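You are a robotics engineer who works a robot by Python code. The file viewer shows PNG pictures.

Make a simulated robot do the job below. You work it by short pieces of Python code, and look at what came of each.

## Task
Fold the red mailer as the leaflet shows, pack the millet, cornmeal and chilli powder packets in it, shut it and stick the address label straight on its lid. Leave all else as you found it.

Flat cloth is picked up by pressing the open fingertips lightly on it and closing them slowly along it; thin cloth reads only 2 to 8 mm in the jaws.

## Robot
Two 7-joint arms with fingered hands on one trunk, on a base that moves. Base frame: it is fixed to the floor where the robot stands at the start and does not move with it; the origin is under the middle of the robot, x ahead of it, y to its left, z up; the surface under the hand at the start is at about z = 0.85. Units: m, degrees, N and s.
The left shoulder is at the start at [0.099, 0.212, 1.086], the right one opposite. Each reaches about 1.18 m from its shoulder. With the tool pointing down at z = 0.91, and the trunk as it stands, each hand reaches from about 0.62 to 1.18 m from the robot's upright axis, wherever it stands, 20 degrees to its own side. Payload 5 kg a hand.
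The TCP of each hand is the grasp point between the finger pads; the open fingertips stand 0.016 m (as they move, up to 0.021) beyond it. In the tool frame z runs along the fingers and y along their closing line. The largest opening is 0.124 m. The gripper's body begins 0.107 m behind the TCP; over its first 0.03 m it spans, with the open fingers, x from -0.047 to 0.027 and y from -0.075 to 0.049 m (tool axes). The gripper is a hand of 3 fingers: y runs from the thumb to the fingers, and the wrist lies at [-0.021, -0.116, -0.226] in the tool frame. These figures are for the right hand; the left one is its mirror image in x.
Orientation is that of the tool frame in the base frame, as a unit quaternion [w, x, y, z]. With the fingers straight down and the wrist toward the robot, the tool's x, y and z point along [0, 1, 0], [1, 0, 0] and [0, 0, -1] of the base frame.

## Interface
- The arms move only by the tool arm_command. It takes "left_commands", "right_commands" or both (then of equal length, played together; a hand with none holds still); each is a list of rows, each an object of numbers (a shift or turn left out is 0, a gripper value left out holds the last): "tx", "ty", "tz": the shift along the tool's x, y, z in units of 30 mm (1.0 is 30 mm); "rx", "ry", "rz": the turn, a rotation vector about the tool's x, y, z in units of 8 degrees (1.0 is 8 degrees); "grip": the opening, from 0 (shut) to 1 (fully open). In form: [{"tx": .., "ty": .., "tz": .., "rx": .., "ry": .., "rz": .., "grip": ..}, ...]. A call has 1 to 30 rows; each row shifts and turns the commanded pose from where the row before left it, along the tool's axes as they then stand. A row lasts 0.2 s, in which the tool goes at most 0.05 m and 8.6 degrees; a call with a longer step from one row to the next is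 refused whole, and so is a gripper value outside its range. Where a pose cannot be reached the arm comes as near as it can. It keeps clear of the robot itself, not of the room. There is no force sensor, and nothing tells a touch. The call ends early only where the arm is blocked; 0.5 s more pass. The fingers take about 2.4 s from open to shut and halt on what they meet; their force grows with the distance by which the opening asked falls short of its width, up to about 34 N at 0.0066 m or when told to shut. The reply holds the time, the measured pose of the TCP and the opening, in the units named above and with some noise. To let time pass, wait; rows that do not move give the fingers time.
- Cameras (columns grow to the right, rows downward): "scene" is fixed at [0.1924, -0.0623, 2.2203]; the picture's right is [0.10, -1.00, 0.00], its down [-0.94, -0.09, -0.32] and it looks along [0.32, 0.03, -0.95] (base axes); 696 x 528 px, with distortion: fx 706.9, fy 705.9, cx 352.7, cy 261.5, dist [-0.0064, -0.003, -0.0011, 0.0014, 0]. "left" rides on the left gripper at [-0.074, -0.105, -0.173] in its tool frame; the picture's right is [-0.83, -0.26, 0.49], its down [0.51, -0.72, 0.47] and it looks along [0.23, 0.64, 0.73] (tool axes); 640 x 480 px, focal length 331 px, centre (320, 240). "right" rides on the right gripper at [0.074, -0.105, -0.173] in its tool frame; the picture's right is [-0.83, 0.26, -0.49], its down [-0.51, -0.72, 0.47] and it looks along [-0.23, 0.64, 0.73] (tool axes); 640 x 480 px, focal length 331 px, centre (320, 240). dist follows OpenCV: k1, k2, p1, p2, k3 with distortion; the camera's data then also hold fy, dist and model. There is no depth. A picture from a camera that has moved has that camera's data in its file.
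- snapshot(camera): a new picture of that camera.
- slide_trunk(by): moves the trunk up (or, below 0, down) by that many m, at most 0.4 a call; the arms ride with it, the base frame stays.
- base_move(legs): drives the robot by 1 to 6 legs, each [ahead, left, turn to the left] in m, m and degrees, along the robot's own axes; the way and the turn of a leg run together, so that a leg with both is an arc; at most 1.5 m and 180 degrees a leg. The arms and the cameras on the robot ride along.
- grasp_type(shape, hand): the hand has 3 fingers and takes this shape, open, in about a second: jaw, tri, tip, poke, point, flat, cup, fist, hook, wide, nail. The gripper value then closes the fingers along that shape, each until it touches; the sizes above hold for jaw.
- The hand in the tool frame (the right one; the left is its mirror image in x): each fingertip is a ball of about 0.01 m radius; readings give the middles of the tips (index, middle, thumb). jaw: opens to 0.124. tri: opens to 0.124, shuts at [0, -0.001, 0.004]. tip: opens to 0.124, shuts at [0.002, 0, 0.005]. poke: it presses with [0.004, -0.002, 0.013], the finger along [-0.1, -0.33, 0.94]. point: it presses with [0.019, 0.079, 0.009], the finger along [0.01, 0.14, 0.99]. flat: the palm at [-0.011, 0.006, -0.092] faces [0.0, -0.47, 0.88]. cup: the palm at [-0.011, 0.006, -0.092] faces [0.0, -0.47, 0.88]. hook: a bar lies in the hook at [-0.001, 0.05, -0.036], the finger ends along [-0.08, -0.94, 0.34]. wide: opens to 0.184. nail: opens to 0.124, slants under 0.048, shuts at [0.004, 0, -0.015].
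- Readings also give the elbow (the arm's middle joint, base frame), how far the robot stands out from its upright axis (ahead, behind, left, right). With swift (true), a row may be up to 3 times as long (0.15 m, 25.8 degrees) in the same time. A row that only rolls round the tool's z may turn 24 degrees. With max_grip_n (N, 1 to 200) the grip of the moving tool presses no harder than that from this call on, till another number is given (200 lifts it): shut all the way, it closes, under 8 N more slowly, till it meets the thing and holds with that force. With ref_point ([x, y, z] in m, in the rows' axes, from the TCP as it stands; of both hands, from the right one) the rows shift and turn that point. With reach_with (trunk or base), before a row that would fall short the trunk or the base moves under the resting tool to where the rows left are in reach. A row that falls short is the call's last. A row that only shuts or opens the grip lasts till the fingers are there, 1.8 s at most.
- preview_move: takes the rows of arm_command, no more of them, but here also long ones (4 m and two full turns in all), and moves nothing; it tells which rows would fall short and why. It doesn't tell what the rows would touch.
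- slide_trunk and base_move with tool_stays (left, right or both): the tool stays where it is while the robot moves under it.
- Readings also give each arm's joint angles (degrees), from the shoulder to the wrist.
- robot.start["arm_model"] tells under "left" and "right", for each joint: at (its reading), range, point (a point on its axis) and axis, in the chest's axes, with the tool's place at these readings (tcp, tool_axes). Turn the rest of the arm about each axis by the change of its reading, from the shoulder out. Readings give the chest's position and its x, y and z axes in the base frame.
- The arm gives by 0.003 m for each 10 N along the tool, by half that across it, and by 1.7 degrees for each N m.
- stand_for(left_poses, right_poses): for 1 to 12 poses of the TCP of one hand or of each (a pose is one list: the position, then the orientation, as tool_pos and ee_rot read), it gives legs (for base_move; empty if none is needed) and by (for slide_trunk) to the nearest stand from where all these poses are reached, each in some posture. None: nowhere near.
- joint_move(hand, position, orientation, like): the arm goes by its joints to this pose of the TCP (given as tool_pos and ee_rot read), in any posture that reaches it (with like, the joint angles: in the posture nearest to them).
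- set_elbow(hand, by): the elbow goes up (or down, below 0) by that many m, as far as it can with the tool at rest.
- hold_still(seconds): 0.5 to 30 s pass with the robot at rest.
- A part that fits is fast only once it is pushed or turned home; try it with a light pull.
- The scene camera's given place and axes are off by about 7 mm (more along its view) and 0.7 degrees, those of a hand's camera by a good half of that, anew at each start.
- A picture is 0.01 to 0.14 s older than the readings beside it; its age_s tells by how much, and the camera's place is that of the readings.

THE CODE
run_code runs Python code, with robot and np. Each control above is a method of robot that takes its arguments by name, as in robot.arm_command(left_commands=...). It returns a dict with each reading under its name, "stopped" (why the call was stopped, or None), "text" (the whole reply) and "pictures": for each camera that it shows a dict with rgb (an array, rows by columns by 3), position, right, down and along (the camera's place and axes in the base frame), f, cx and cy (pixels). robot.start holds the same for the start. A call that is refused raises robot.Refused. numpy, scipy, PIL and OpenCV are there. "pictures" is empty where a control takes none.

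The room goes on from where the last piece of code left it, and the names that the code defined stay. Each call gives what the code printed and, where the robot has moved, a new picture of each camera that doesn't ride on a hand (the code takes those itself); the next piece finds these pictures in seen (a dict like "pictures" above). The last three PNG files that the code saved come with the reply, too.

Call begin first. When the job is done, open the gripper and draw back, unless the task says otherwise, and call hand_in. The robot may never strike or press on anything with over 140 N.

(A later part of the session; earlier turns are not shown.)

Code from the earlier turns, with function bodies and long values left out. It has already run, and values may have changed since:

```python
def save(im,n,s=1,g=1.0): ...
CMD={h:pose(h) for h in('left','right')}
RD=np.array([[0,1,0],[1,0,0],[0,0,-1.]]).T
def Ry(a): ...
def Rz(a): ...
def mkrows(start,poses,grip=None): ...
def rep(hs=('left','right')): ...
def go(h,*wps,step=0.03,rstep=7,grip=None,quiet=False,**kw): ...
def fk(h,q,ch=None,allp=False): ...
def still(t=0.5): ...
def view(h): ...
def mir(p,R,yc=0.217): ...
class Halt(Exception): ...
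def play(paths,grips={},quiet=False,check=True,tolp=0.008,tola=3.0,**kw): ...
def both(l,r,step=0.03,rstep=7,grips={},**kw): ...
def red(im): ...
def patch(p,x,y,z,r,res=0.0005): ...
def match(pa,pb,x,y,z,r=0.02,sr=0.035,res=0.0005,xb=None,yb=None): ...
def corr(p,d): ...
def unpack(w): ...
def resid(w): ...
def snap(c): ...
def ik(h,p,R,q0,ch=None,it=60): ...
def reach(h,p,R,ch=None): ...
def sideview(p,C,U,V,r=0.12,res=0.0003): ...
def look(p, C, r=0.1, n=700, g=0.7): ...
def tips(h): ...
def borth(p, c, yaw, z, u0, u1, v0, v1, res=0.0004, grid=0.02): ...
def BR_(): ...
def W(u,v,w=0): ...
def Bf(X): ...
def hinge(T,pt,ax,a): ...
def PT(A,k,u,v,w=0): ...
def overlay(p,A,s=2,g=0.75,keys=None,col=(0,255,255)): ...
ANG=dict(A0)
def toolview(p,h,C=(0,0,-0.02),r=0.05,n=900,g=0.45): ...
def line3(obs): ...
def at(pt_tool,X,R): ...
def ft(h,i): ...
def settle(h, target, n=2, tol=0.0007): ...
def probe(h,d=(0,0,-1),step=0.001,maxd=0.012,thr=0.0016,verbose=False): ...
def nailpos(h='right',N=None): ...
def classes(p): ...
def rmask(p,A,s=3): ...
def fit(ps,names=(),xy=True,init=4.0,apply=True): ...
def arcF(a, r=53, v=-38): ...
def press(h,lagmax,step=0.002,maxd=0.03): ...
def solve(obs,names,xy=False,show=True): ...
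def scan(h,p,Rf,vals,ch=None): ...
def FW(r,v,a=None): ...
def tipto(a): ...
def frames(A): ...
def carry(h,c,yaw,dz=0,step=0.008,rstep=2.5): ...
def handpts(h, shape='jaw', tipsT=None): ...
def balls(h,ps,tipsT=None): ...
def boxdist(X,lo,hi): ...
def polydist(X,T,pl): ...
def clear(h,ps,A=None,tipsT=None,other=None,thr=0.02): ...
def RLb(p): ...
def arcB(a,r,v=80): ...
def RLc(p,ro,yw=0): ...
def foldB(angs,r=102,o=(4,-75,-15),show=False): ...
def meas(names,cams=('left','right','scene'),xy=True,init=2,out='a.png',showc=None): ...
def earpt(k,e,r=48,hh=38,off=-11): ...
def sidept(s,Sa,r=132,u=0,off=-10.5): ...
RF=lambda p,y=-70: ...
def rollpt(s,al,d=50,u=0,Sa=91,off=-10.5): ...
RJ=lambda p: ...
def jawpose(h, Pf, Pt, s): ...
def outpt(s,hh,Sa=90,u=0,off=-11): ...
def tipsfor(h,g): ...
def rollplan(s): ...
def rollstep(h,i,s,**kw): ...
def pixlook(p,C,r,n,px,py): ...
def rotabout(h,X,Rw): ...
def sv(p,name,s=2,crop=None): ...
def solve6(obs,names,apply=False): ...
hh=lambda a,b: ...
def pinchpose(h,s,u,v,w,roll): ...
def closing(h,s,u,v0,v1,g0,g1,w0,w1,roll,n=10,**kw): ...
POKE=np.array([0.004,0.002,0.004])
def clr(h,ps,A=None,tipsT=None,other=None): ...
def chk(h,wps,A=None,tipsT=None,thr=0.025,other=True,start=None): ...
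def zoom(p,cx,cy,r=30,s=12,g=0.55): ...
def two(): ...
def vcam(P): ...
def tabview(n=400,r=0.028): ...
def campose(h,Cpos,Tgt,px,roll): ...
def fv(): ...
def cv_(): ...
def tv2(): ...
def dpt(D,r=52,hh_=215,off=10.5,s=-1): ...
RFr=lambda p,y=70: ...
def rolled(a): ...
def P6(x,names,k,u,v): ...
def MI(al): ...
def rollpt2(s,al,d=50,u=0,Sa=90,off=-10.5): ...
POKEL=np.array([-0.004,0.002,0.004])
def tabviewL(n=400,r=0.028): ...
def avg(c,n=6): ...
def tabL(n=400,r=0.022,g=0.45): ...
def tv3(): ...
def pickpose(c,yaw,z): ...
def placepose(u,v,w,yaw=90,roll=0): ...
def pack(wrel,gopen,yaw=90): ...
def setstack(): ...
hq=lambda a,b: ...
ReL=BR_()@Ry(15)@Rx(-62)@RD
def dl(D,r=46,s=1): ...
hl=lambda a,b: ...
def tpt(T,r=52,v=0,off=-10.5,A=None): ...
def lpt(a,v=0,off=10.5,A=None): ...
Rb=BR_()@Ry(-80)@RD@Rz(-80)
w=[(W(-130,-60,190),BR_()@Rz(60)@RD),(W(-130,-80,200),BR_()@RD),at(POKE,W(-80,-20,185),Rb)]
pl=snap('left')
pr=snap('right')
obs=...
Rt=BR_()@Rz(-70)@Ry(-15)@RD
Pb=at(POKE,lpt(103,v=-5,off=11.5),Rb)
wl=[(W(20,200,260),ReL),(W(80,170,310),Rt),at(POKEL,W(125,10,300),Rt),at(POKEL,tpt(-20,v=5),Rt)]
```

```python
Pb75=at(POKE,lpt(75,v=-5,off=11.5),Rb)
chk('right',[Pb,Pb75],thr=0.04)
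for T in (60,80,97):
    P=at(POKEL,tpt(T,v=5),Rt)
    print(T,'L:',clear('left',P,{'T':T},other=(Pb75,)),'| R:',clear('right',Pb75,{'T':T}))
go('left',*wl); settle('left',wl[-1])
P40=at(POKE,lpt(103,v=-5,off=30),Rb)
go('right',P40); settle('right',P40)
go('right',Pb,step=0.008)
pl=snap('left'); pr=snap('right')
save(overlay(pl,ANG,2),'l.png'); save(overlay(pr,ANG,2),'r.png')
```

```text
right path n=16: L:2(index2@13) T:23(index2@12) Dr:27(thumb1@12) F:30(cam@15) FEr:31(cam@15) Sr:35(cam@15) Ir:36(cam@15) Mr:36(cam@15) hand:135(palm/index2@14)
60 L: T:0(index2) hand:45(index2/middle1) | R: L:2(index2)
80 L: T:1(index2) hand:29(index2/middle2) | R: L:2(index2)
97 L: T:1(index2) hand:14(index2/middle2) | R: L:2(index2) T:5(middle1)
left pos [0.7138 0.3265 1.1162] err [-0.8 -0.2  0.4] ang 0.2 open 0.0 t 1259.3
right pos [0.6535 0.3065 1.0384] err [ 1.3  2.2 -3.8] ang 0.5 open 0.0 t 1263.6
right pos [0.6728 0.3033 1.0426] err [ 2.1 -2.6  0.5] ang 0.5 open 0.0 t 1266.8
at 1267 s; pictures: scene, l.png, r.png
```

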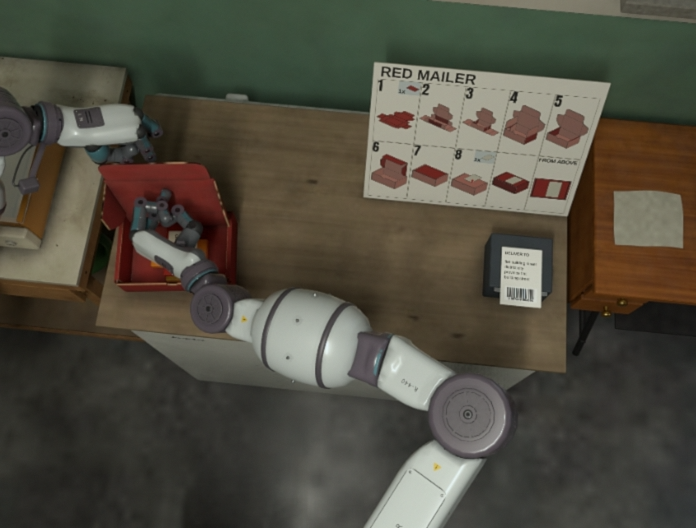

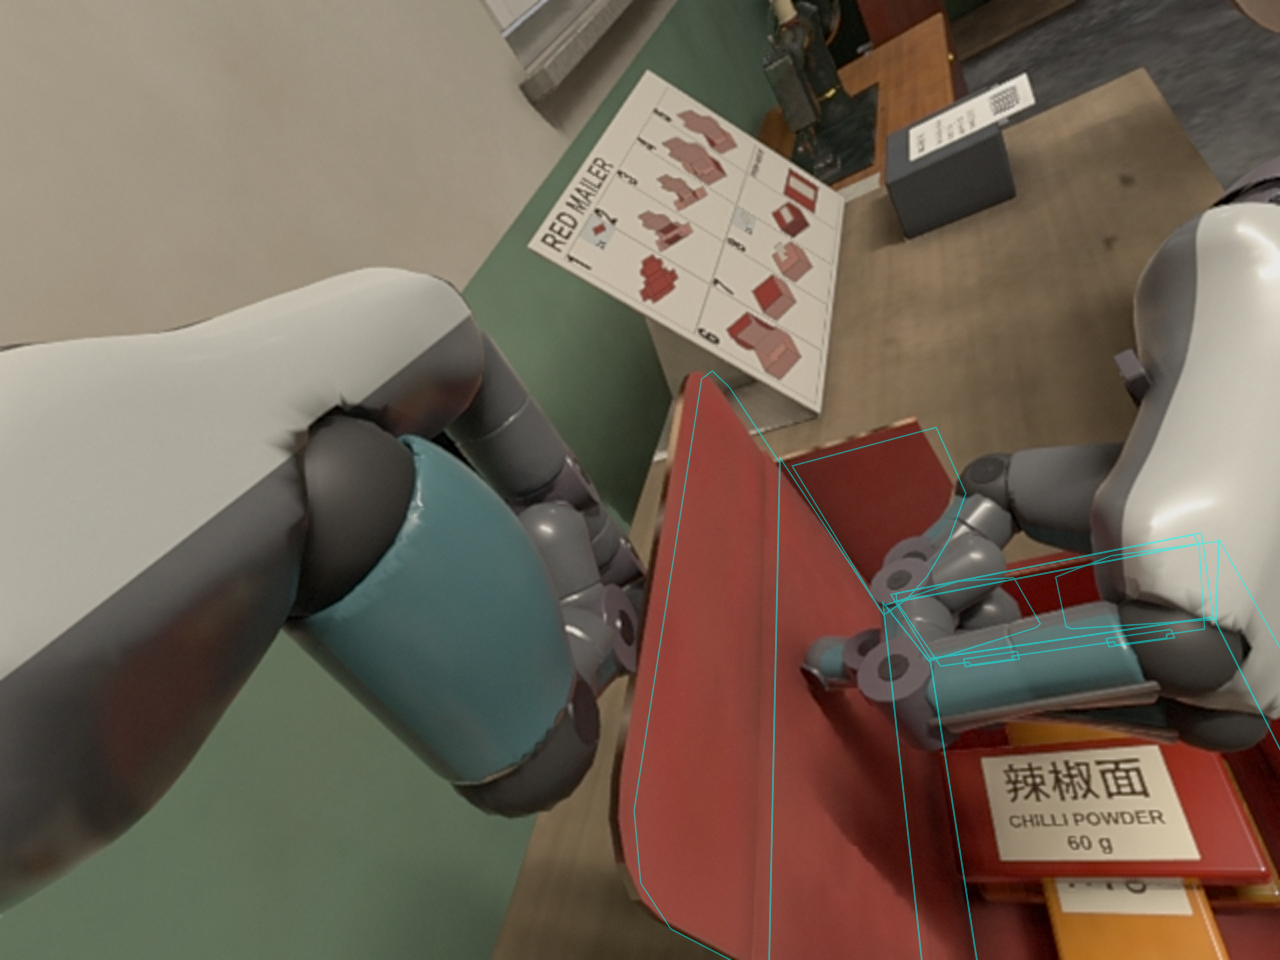

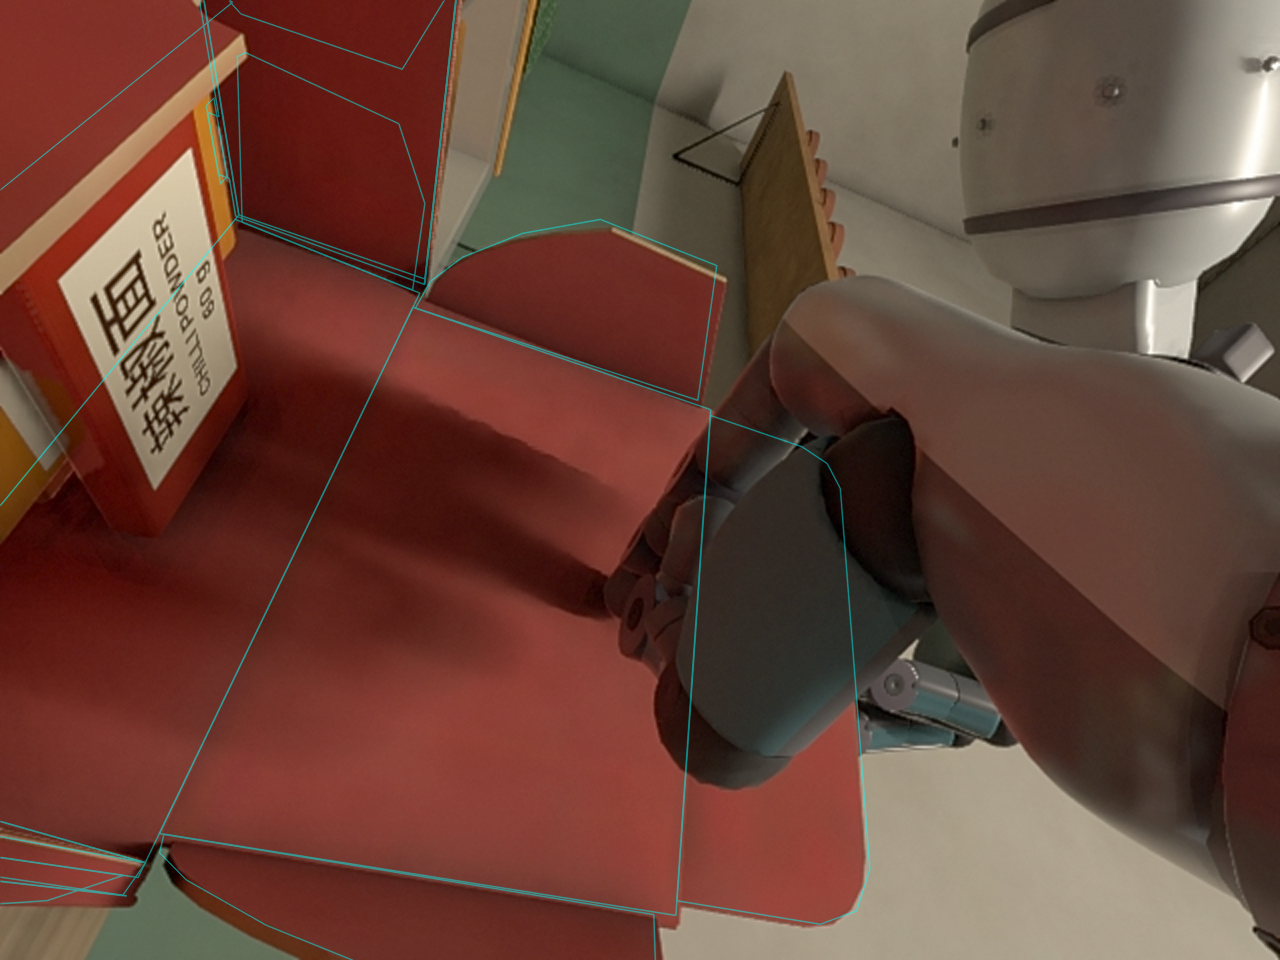

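```python
go('left',*[at(POKEL,tpt(T,v=5),Rt) for T in range(-10,36,5)],step=0.006)
ANG['T']=35
pl=snap('left'); pr=snap('right')
save(overlay(pl,ANG,2),'l.png'); save(overlay(pr,ANG,2),'r.png'); rep()
```

```text
left pos [0.6682 0.3223 1.1195] err [ 2.3 -0.1  0.1] ang 0.5 open 0.0 t 1269.7
left pos [0.6682 0.3223 1.1195] err [ 2.3 -0.1  0.1] ang 0.5 open 0.0 t 1269.7
right pos [0.6719 0.3046 1.0429] err [ 1.2 -1.3  0.8] ang 0.4 open 0.0 t 1269.7
at 1270 s; pictures: scene, l.png, r.png
```

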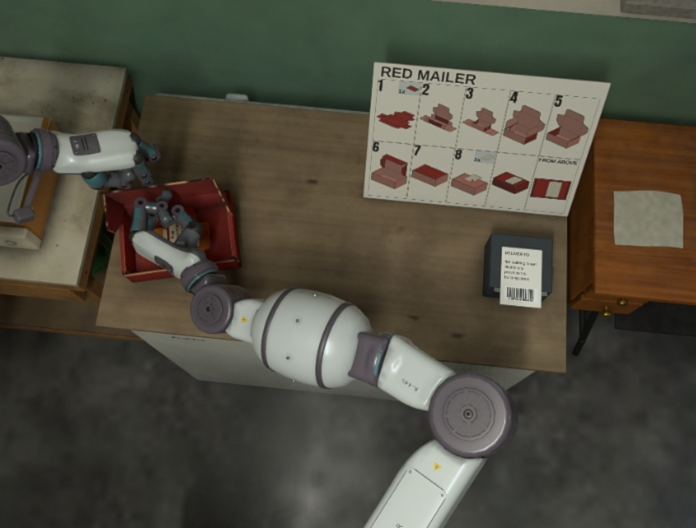

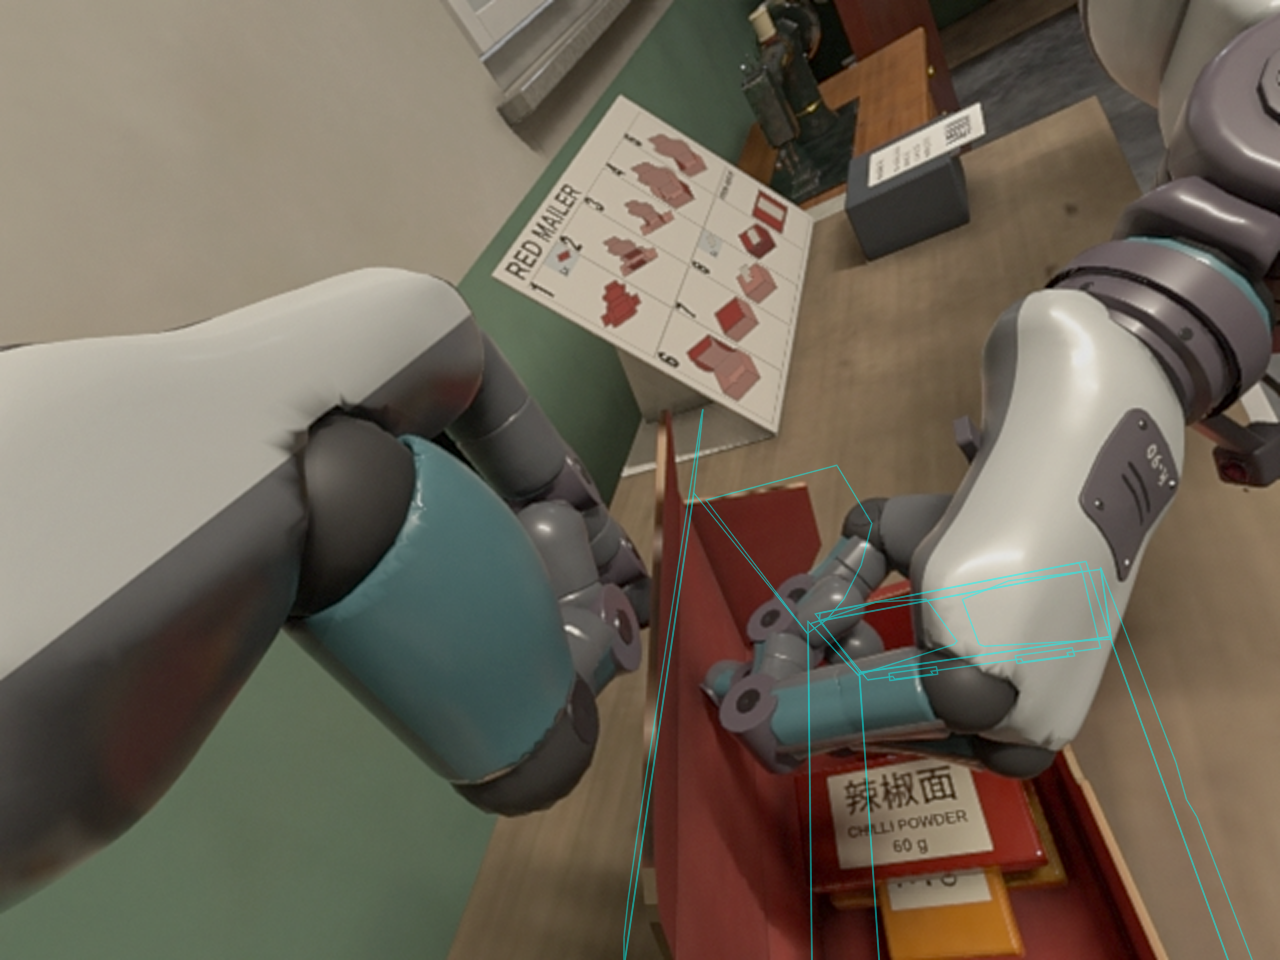

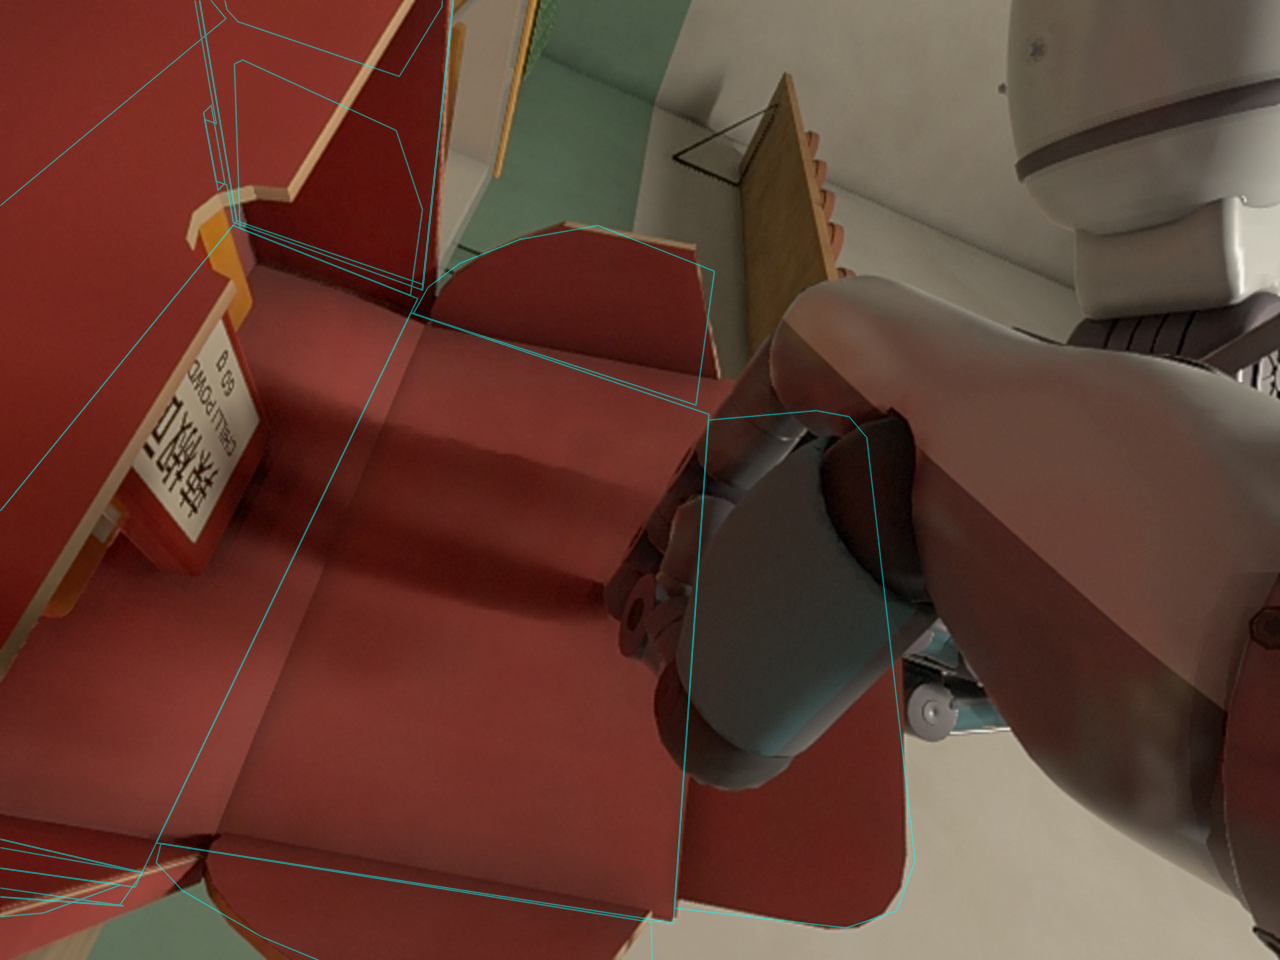

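```python
ps=snap('scene')
save(zoom(ps,170,225,80,6),'a.png')
save(pl,'l.png',2,0.7); save(pr,'r.png',2,0.7)
```

```text
at 1270 s; pictures: a.png, l.png, r.png
```

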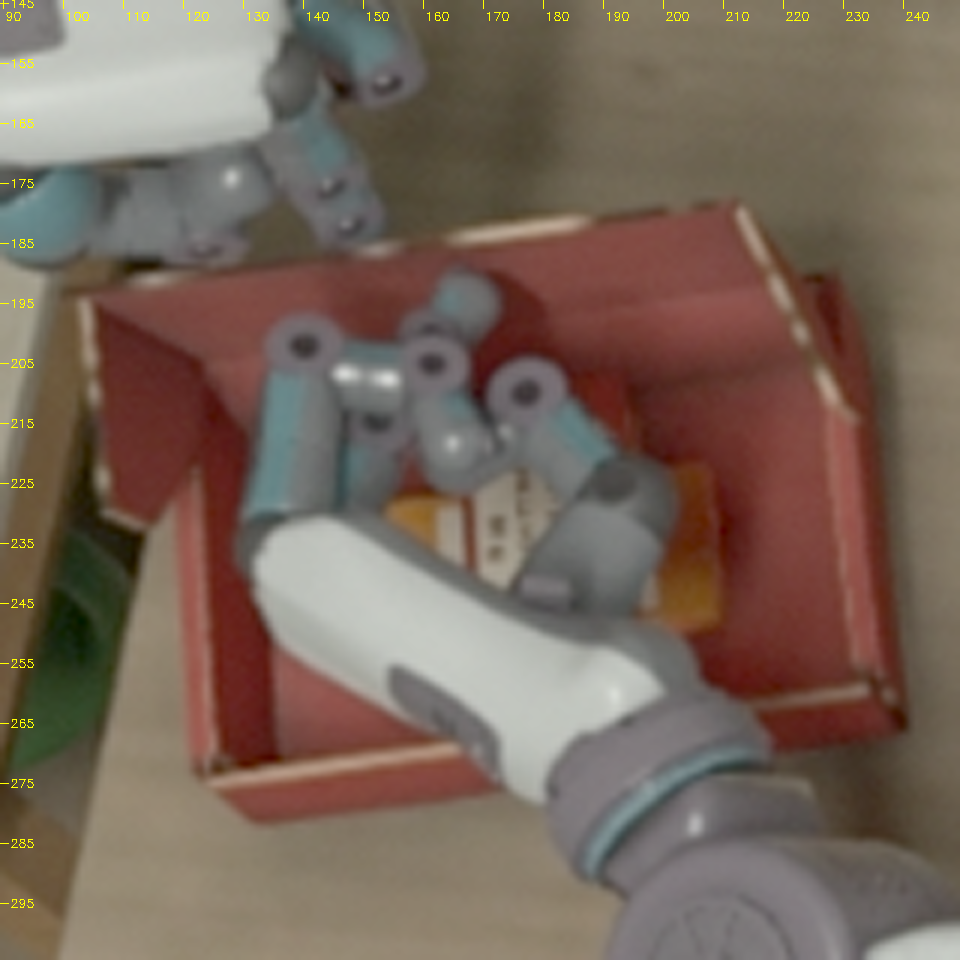

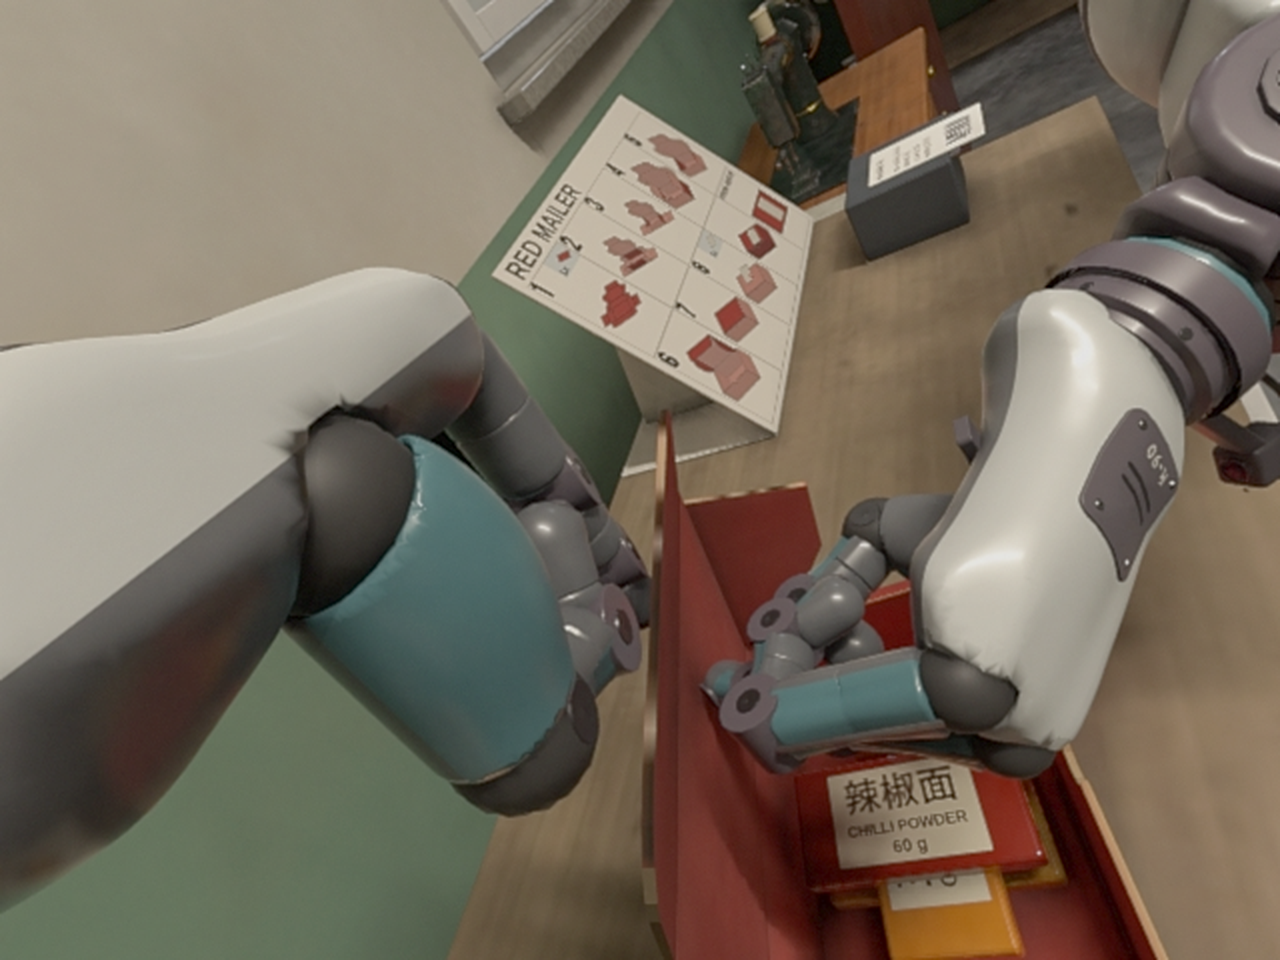

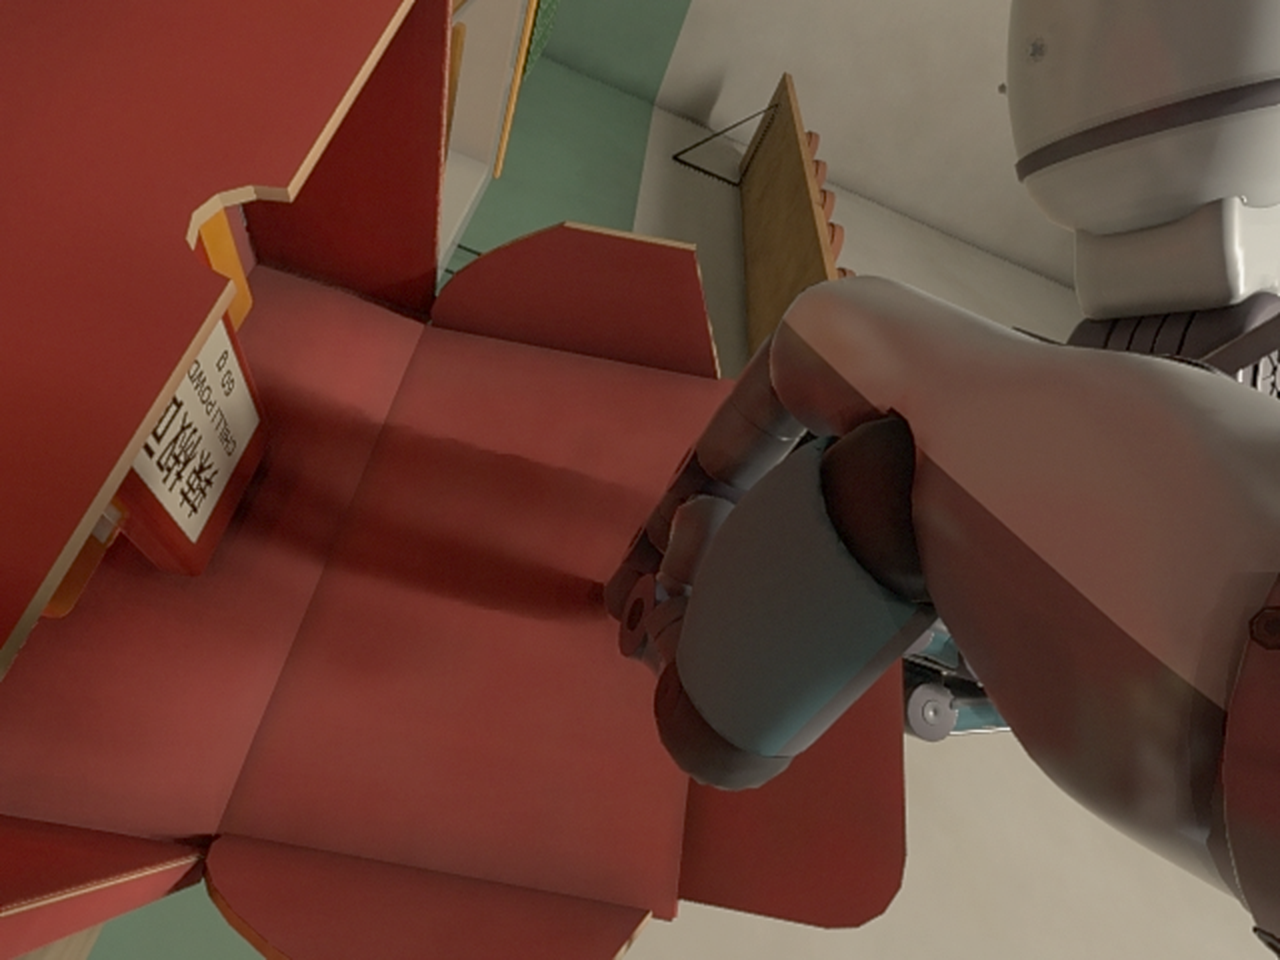

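```python
def zz(cx,cy,r,s,a,b): return (cx-r+a/s-0.5,cy-r+b/s-0.5)
obs=[(ps,'base',(-70,107.5,-1),zz(170,225,80,6,258,822)),(ps,'base',(-70,-107.5,-1),zz(170,225,80,6,905,728)),
(ps,'F',(-139.5,104.5,0),zz(170,225,80,6,205,781)),(ps,'F',(-139.5,-104.5,0),zz(170,225,80,6,890,686)),
(pr,'F',(-139.5,-10,0),hh(233,287)),(pr,'F',(-139.5,10,0),hh(289,193)),
(pr,'Dl',(200,159,0),hh(566,225)),(pr,'Dl',(246,159,0),hh(694,247)),(pr,'L',(273.5,-95.5,0),hh(675,916)),(pr,'L',(142,-95.5,0),hh(215,835)),(pr,'L',(142,95.5,0),hh(428,323)),
(pl,'Dr',(246,-159,0),hh(806,485)),(pl,'L',(266,-95.5,0),hh(688,503)),(pr,'T',(320,-92,0),hh(840,927)),(pr,'T',(339,-75,0),hh(905,865)),(pl,'T',(325,-92,0),hh(667,415))]
solve(obs,['B','L','T','Dl','Dr'],xy=True)
save(overlay(pl,ANG,2),'l.png'); save(overlay(pr,ANG,2),'r.png')
print(Bf(tips('left'))[0],Bf(tips('right'))[0])
```

```text
{'B': 97.1, 'L': 4.2, 'T': 13.9, 'Dl': 84.8, 'Dr': 66.1} [0.6444 0.3091] 11.8 res [-1.2  0.5 -1.5  3.7 -1.6 -0.8 -5.8  2.3 -2.8 -5.2 -5.8  2.9 -5.  -2.8 -3.7  0.4 -8.8 -2.8 -9.7 -2.  -7.2 -0.5  3.1 -3.1  1.8  5.2 -7.9 -0.2 -5.7
  1.8  4.2  4.1]
[ 21.2781   3.5392 251.9204] [ 28.1123  -8.5865 172.883 ]
at 1270 s; pictures: l.png, r.png
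```

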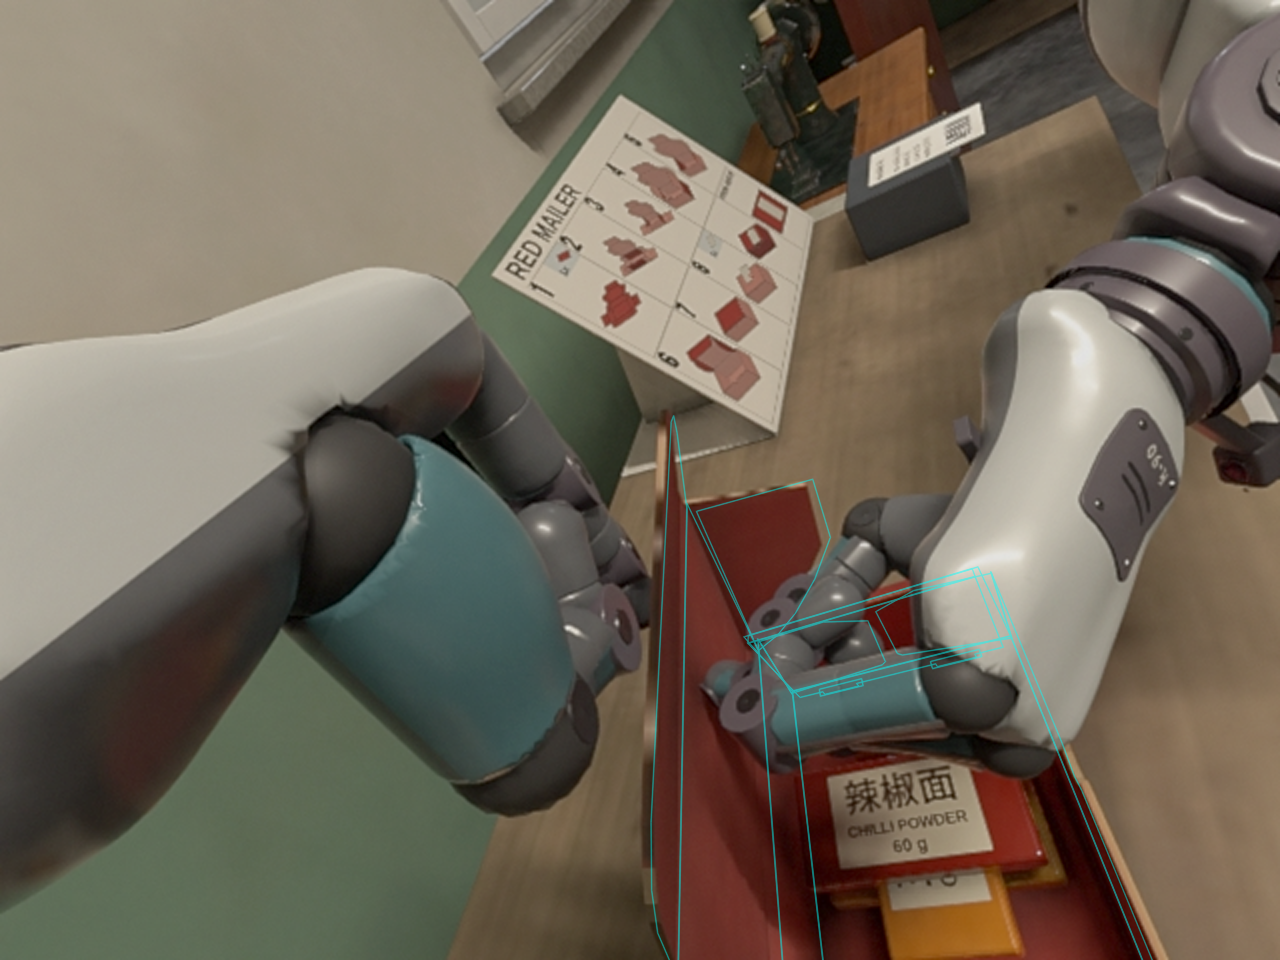

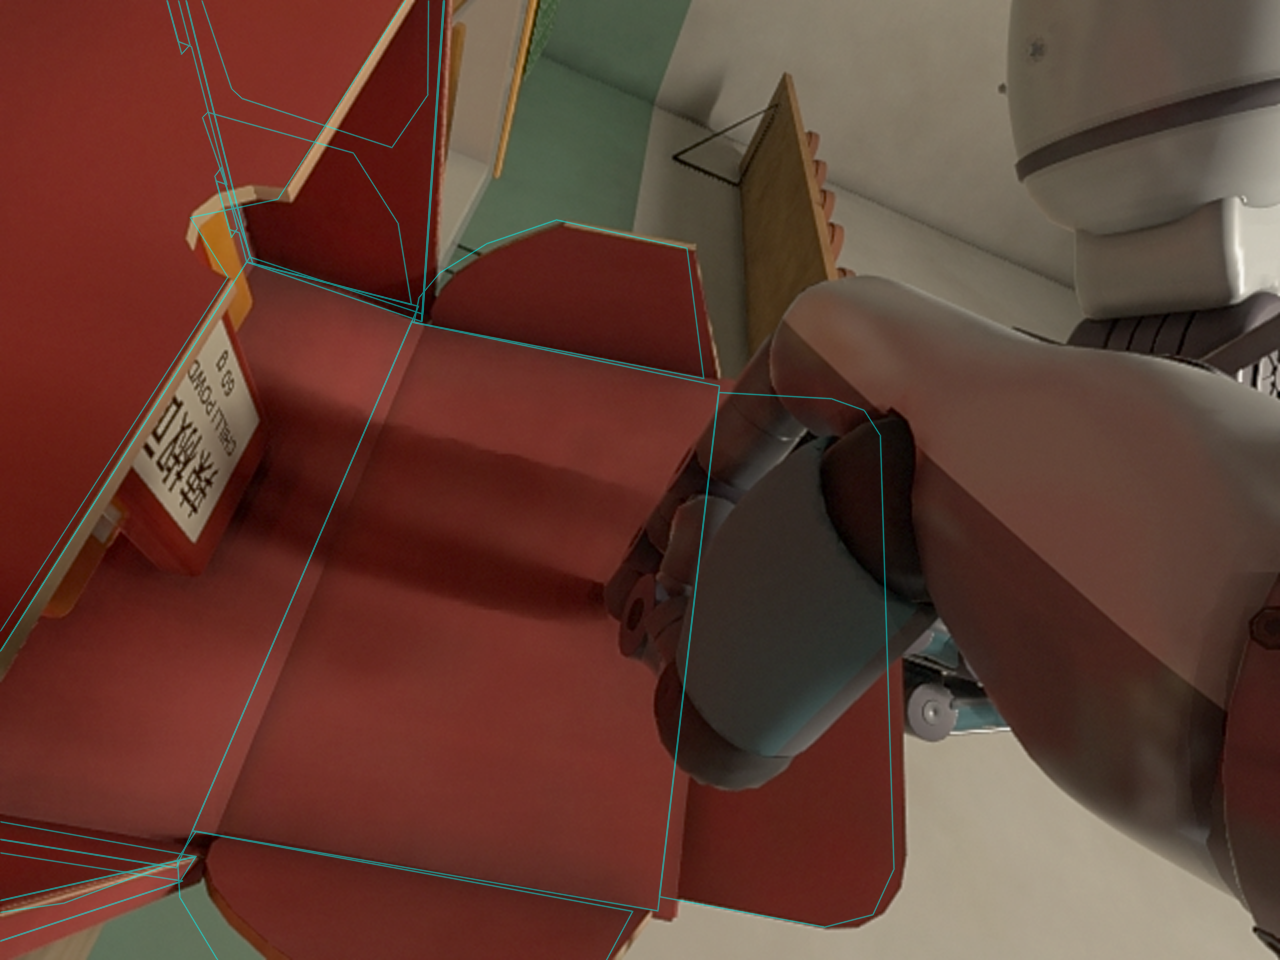

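```python
solve(obs,['B','L','T','Dl','Dr','P'],xy=True)
save(overlay(pl,ANG,2),'l.png'); save(overlay(pr,ANG,2),'r.png')
print(Bf(tips('left'))[0],Bf(tips('right'))[0], Bf(lpt(103)), Bf(tpt(ANG['T'])))
```

```text
{'B': 96.6, 'L': 3.6, 'T': 10.8, 'Dl': 84.3, 'Dr': 69.4, 'P': 2.2} [0.6482 0.3104] 11.8 res [-1.5 -1.3 -1.8  1.7 -1.8 -1.4 -6.1  1.6 -2.2 -3.5 -5.5  4.8  0.1 -0.9  0.9  1.1 -1.1 -2.7  1.2 -1.8 -1.1  2.2  3.4 -2.9 -0.2  2.6 -0.7 -0.2  0.6
  2.1 -0.   0.7]
[ 17.2747   3.0005 251.9204] [ 24.092   -9.1348 172.883 ] [ 26.588   -0.     173.8078] [ 19.5728  -0.     256.7925]
at 1270 s; pictures: l.png, r.png
```

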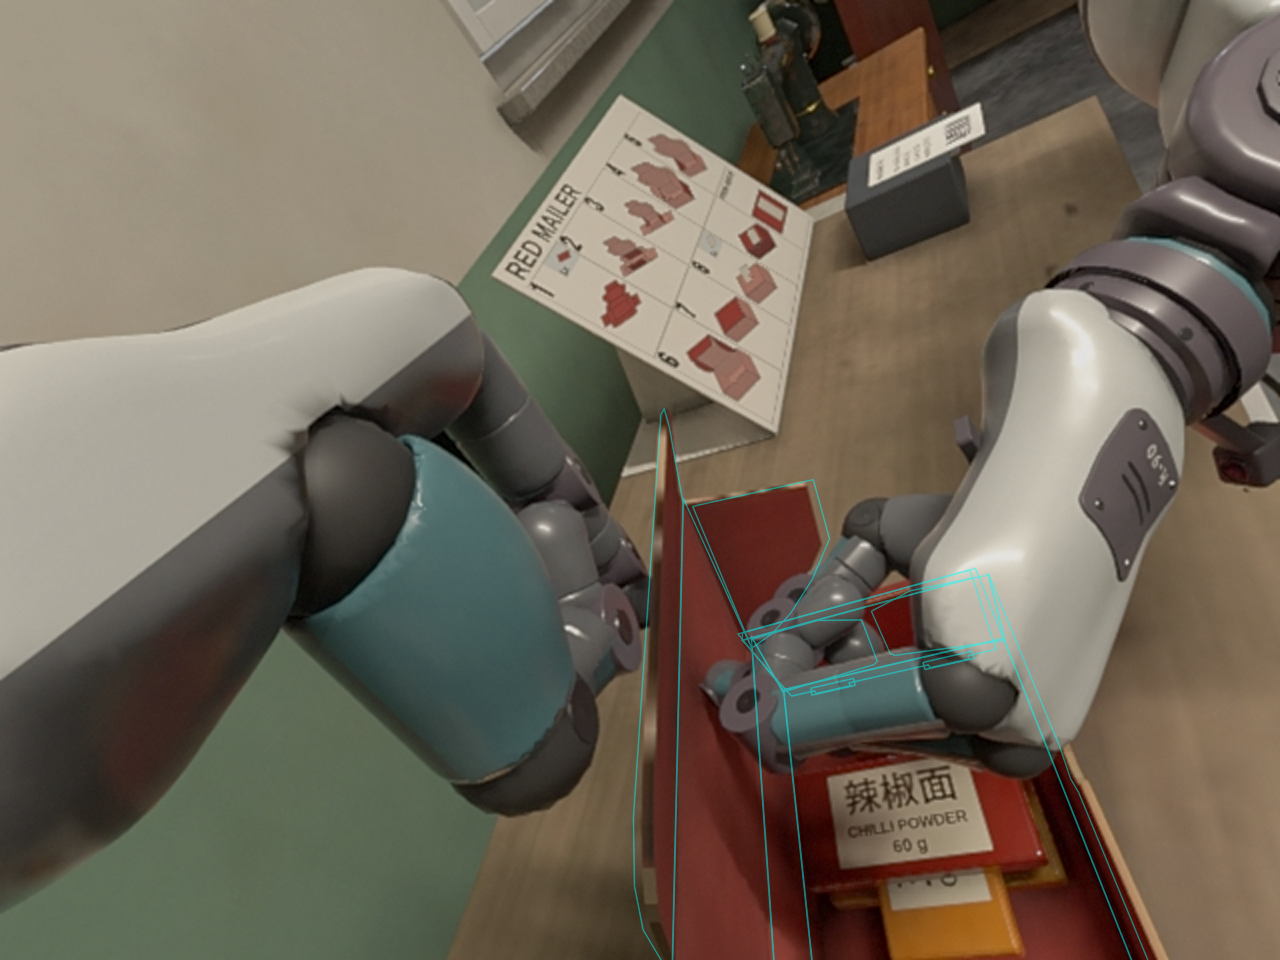

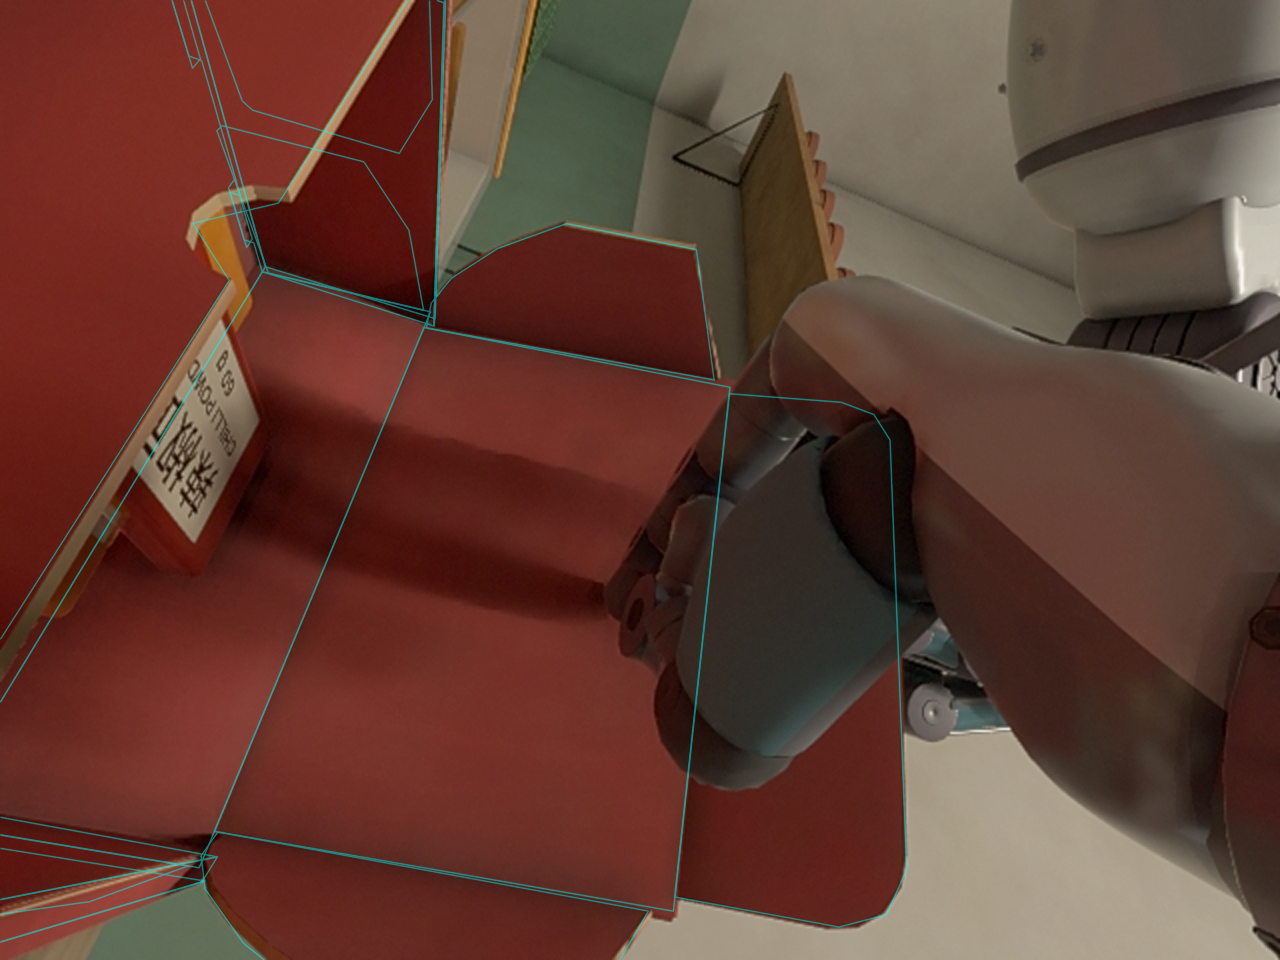

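```python
uhat=BR_()[:,0]
p,R=CMD['left']
go('left',p+uhat*0.075+[0,0,0.003],step=0.006)
ANG['B']=87; ANG['P']=0; ANG['T']=3
pl=snap('left'); pr=snap('right'); ps=snap('scene')
save(overlay(pl,ANG,2),'l.png'); save(overlay(pr,ANG,2),'r.png'); save(overlay(ps,ANG,4)[500:1300,250:1150],'a.png')
```

```text
left pos [0.7363 0.3397 1.121 ] err [-3.   1.9 -1.4] ang 0.4 open 0.0 t 1273.1
at 1273 s; pictures: scene, l.png, r.png, a.png
```

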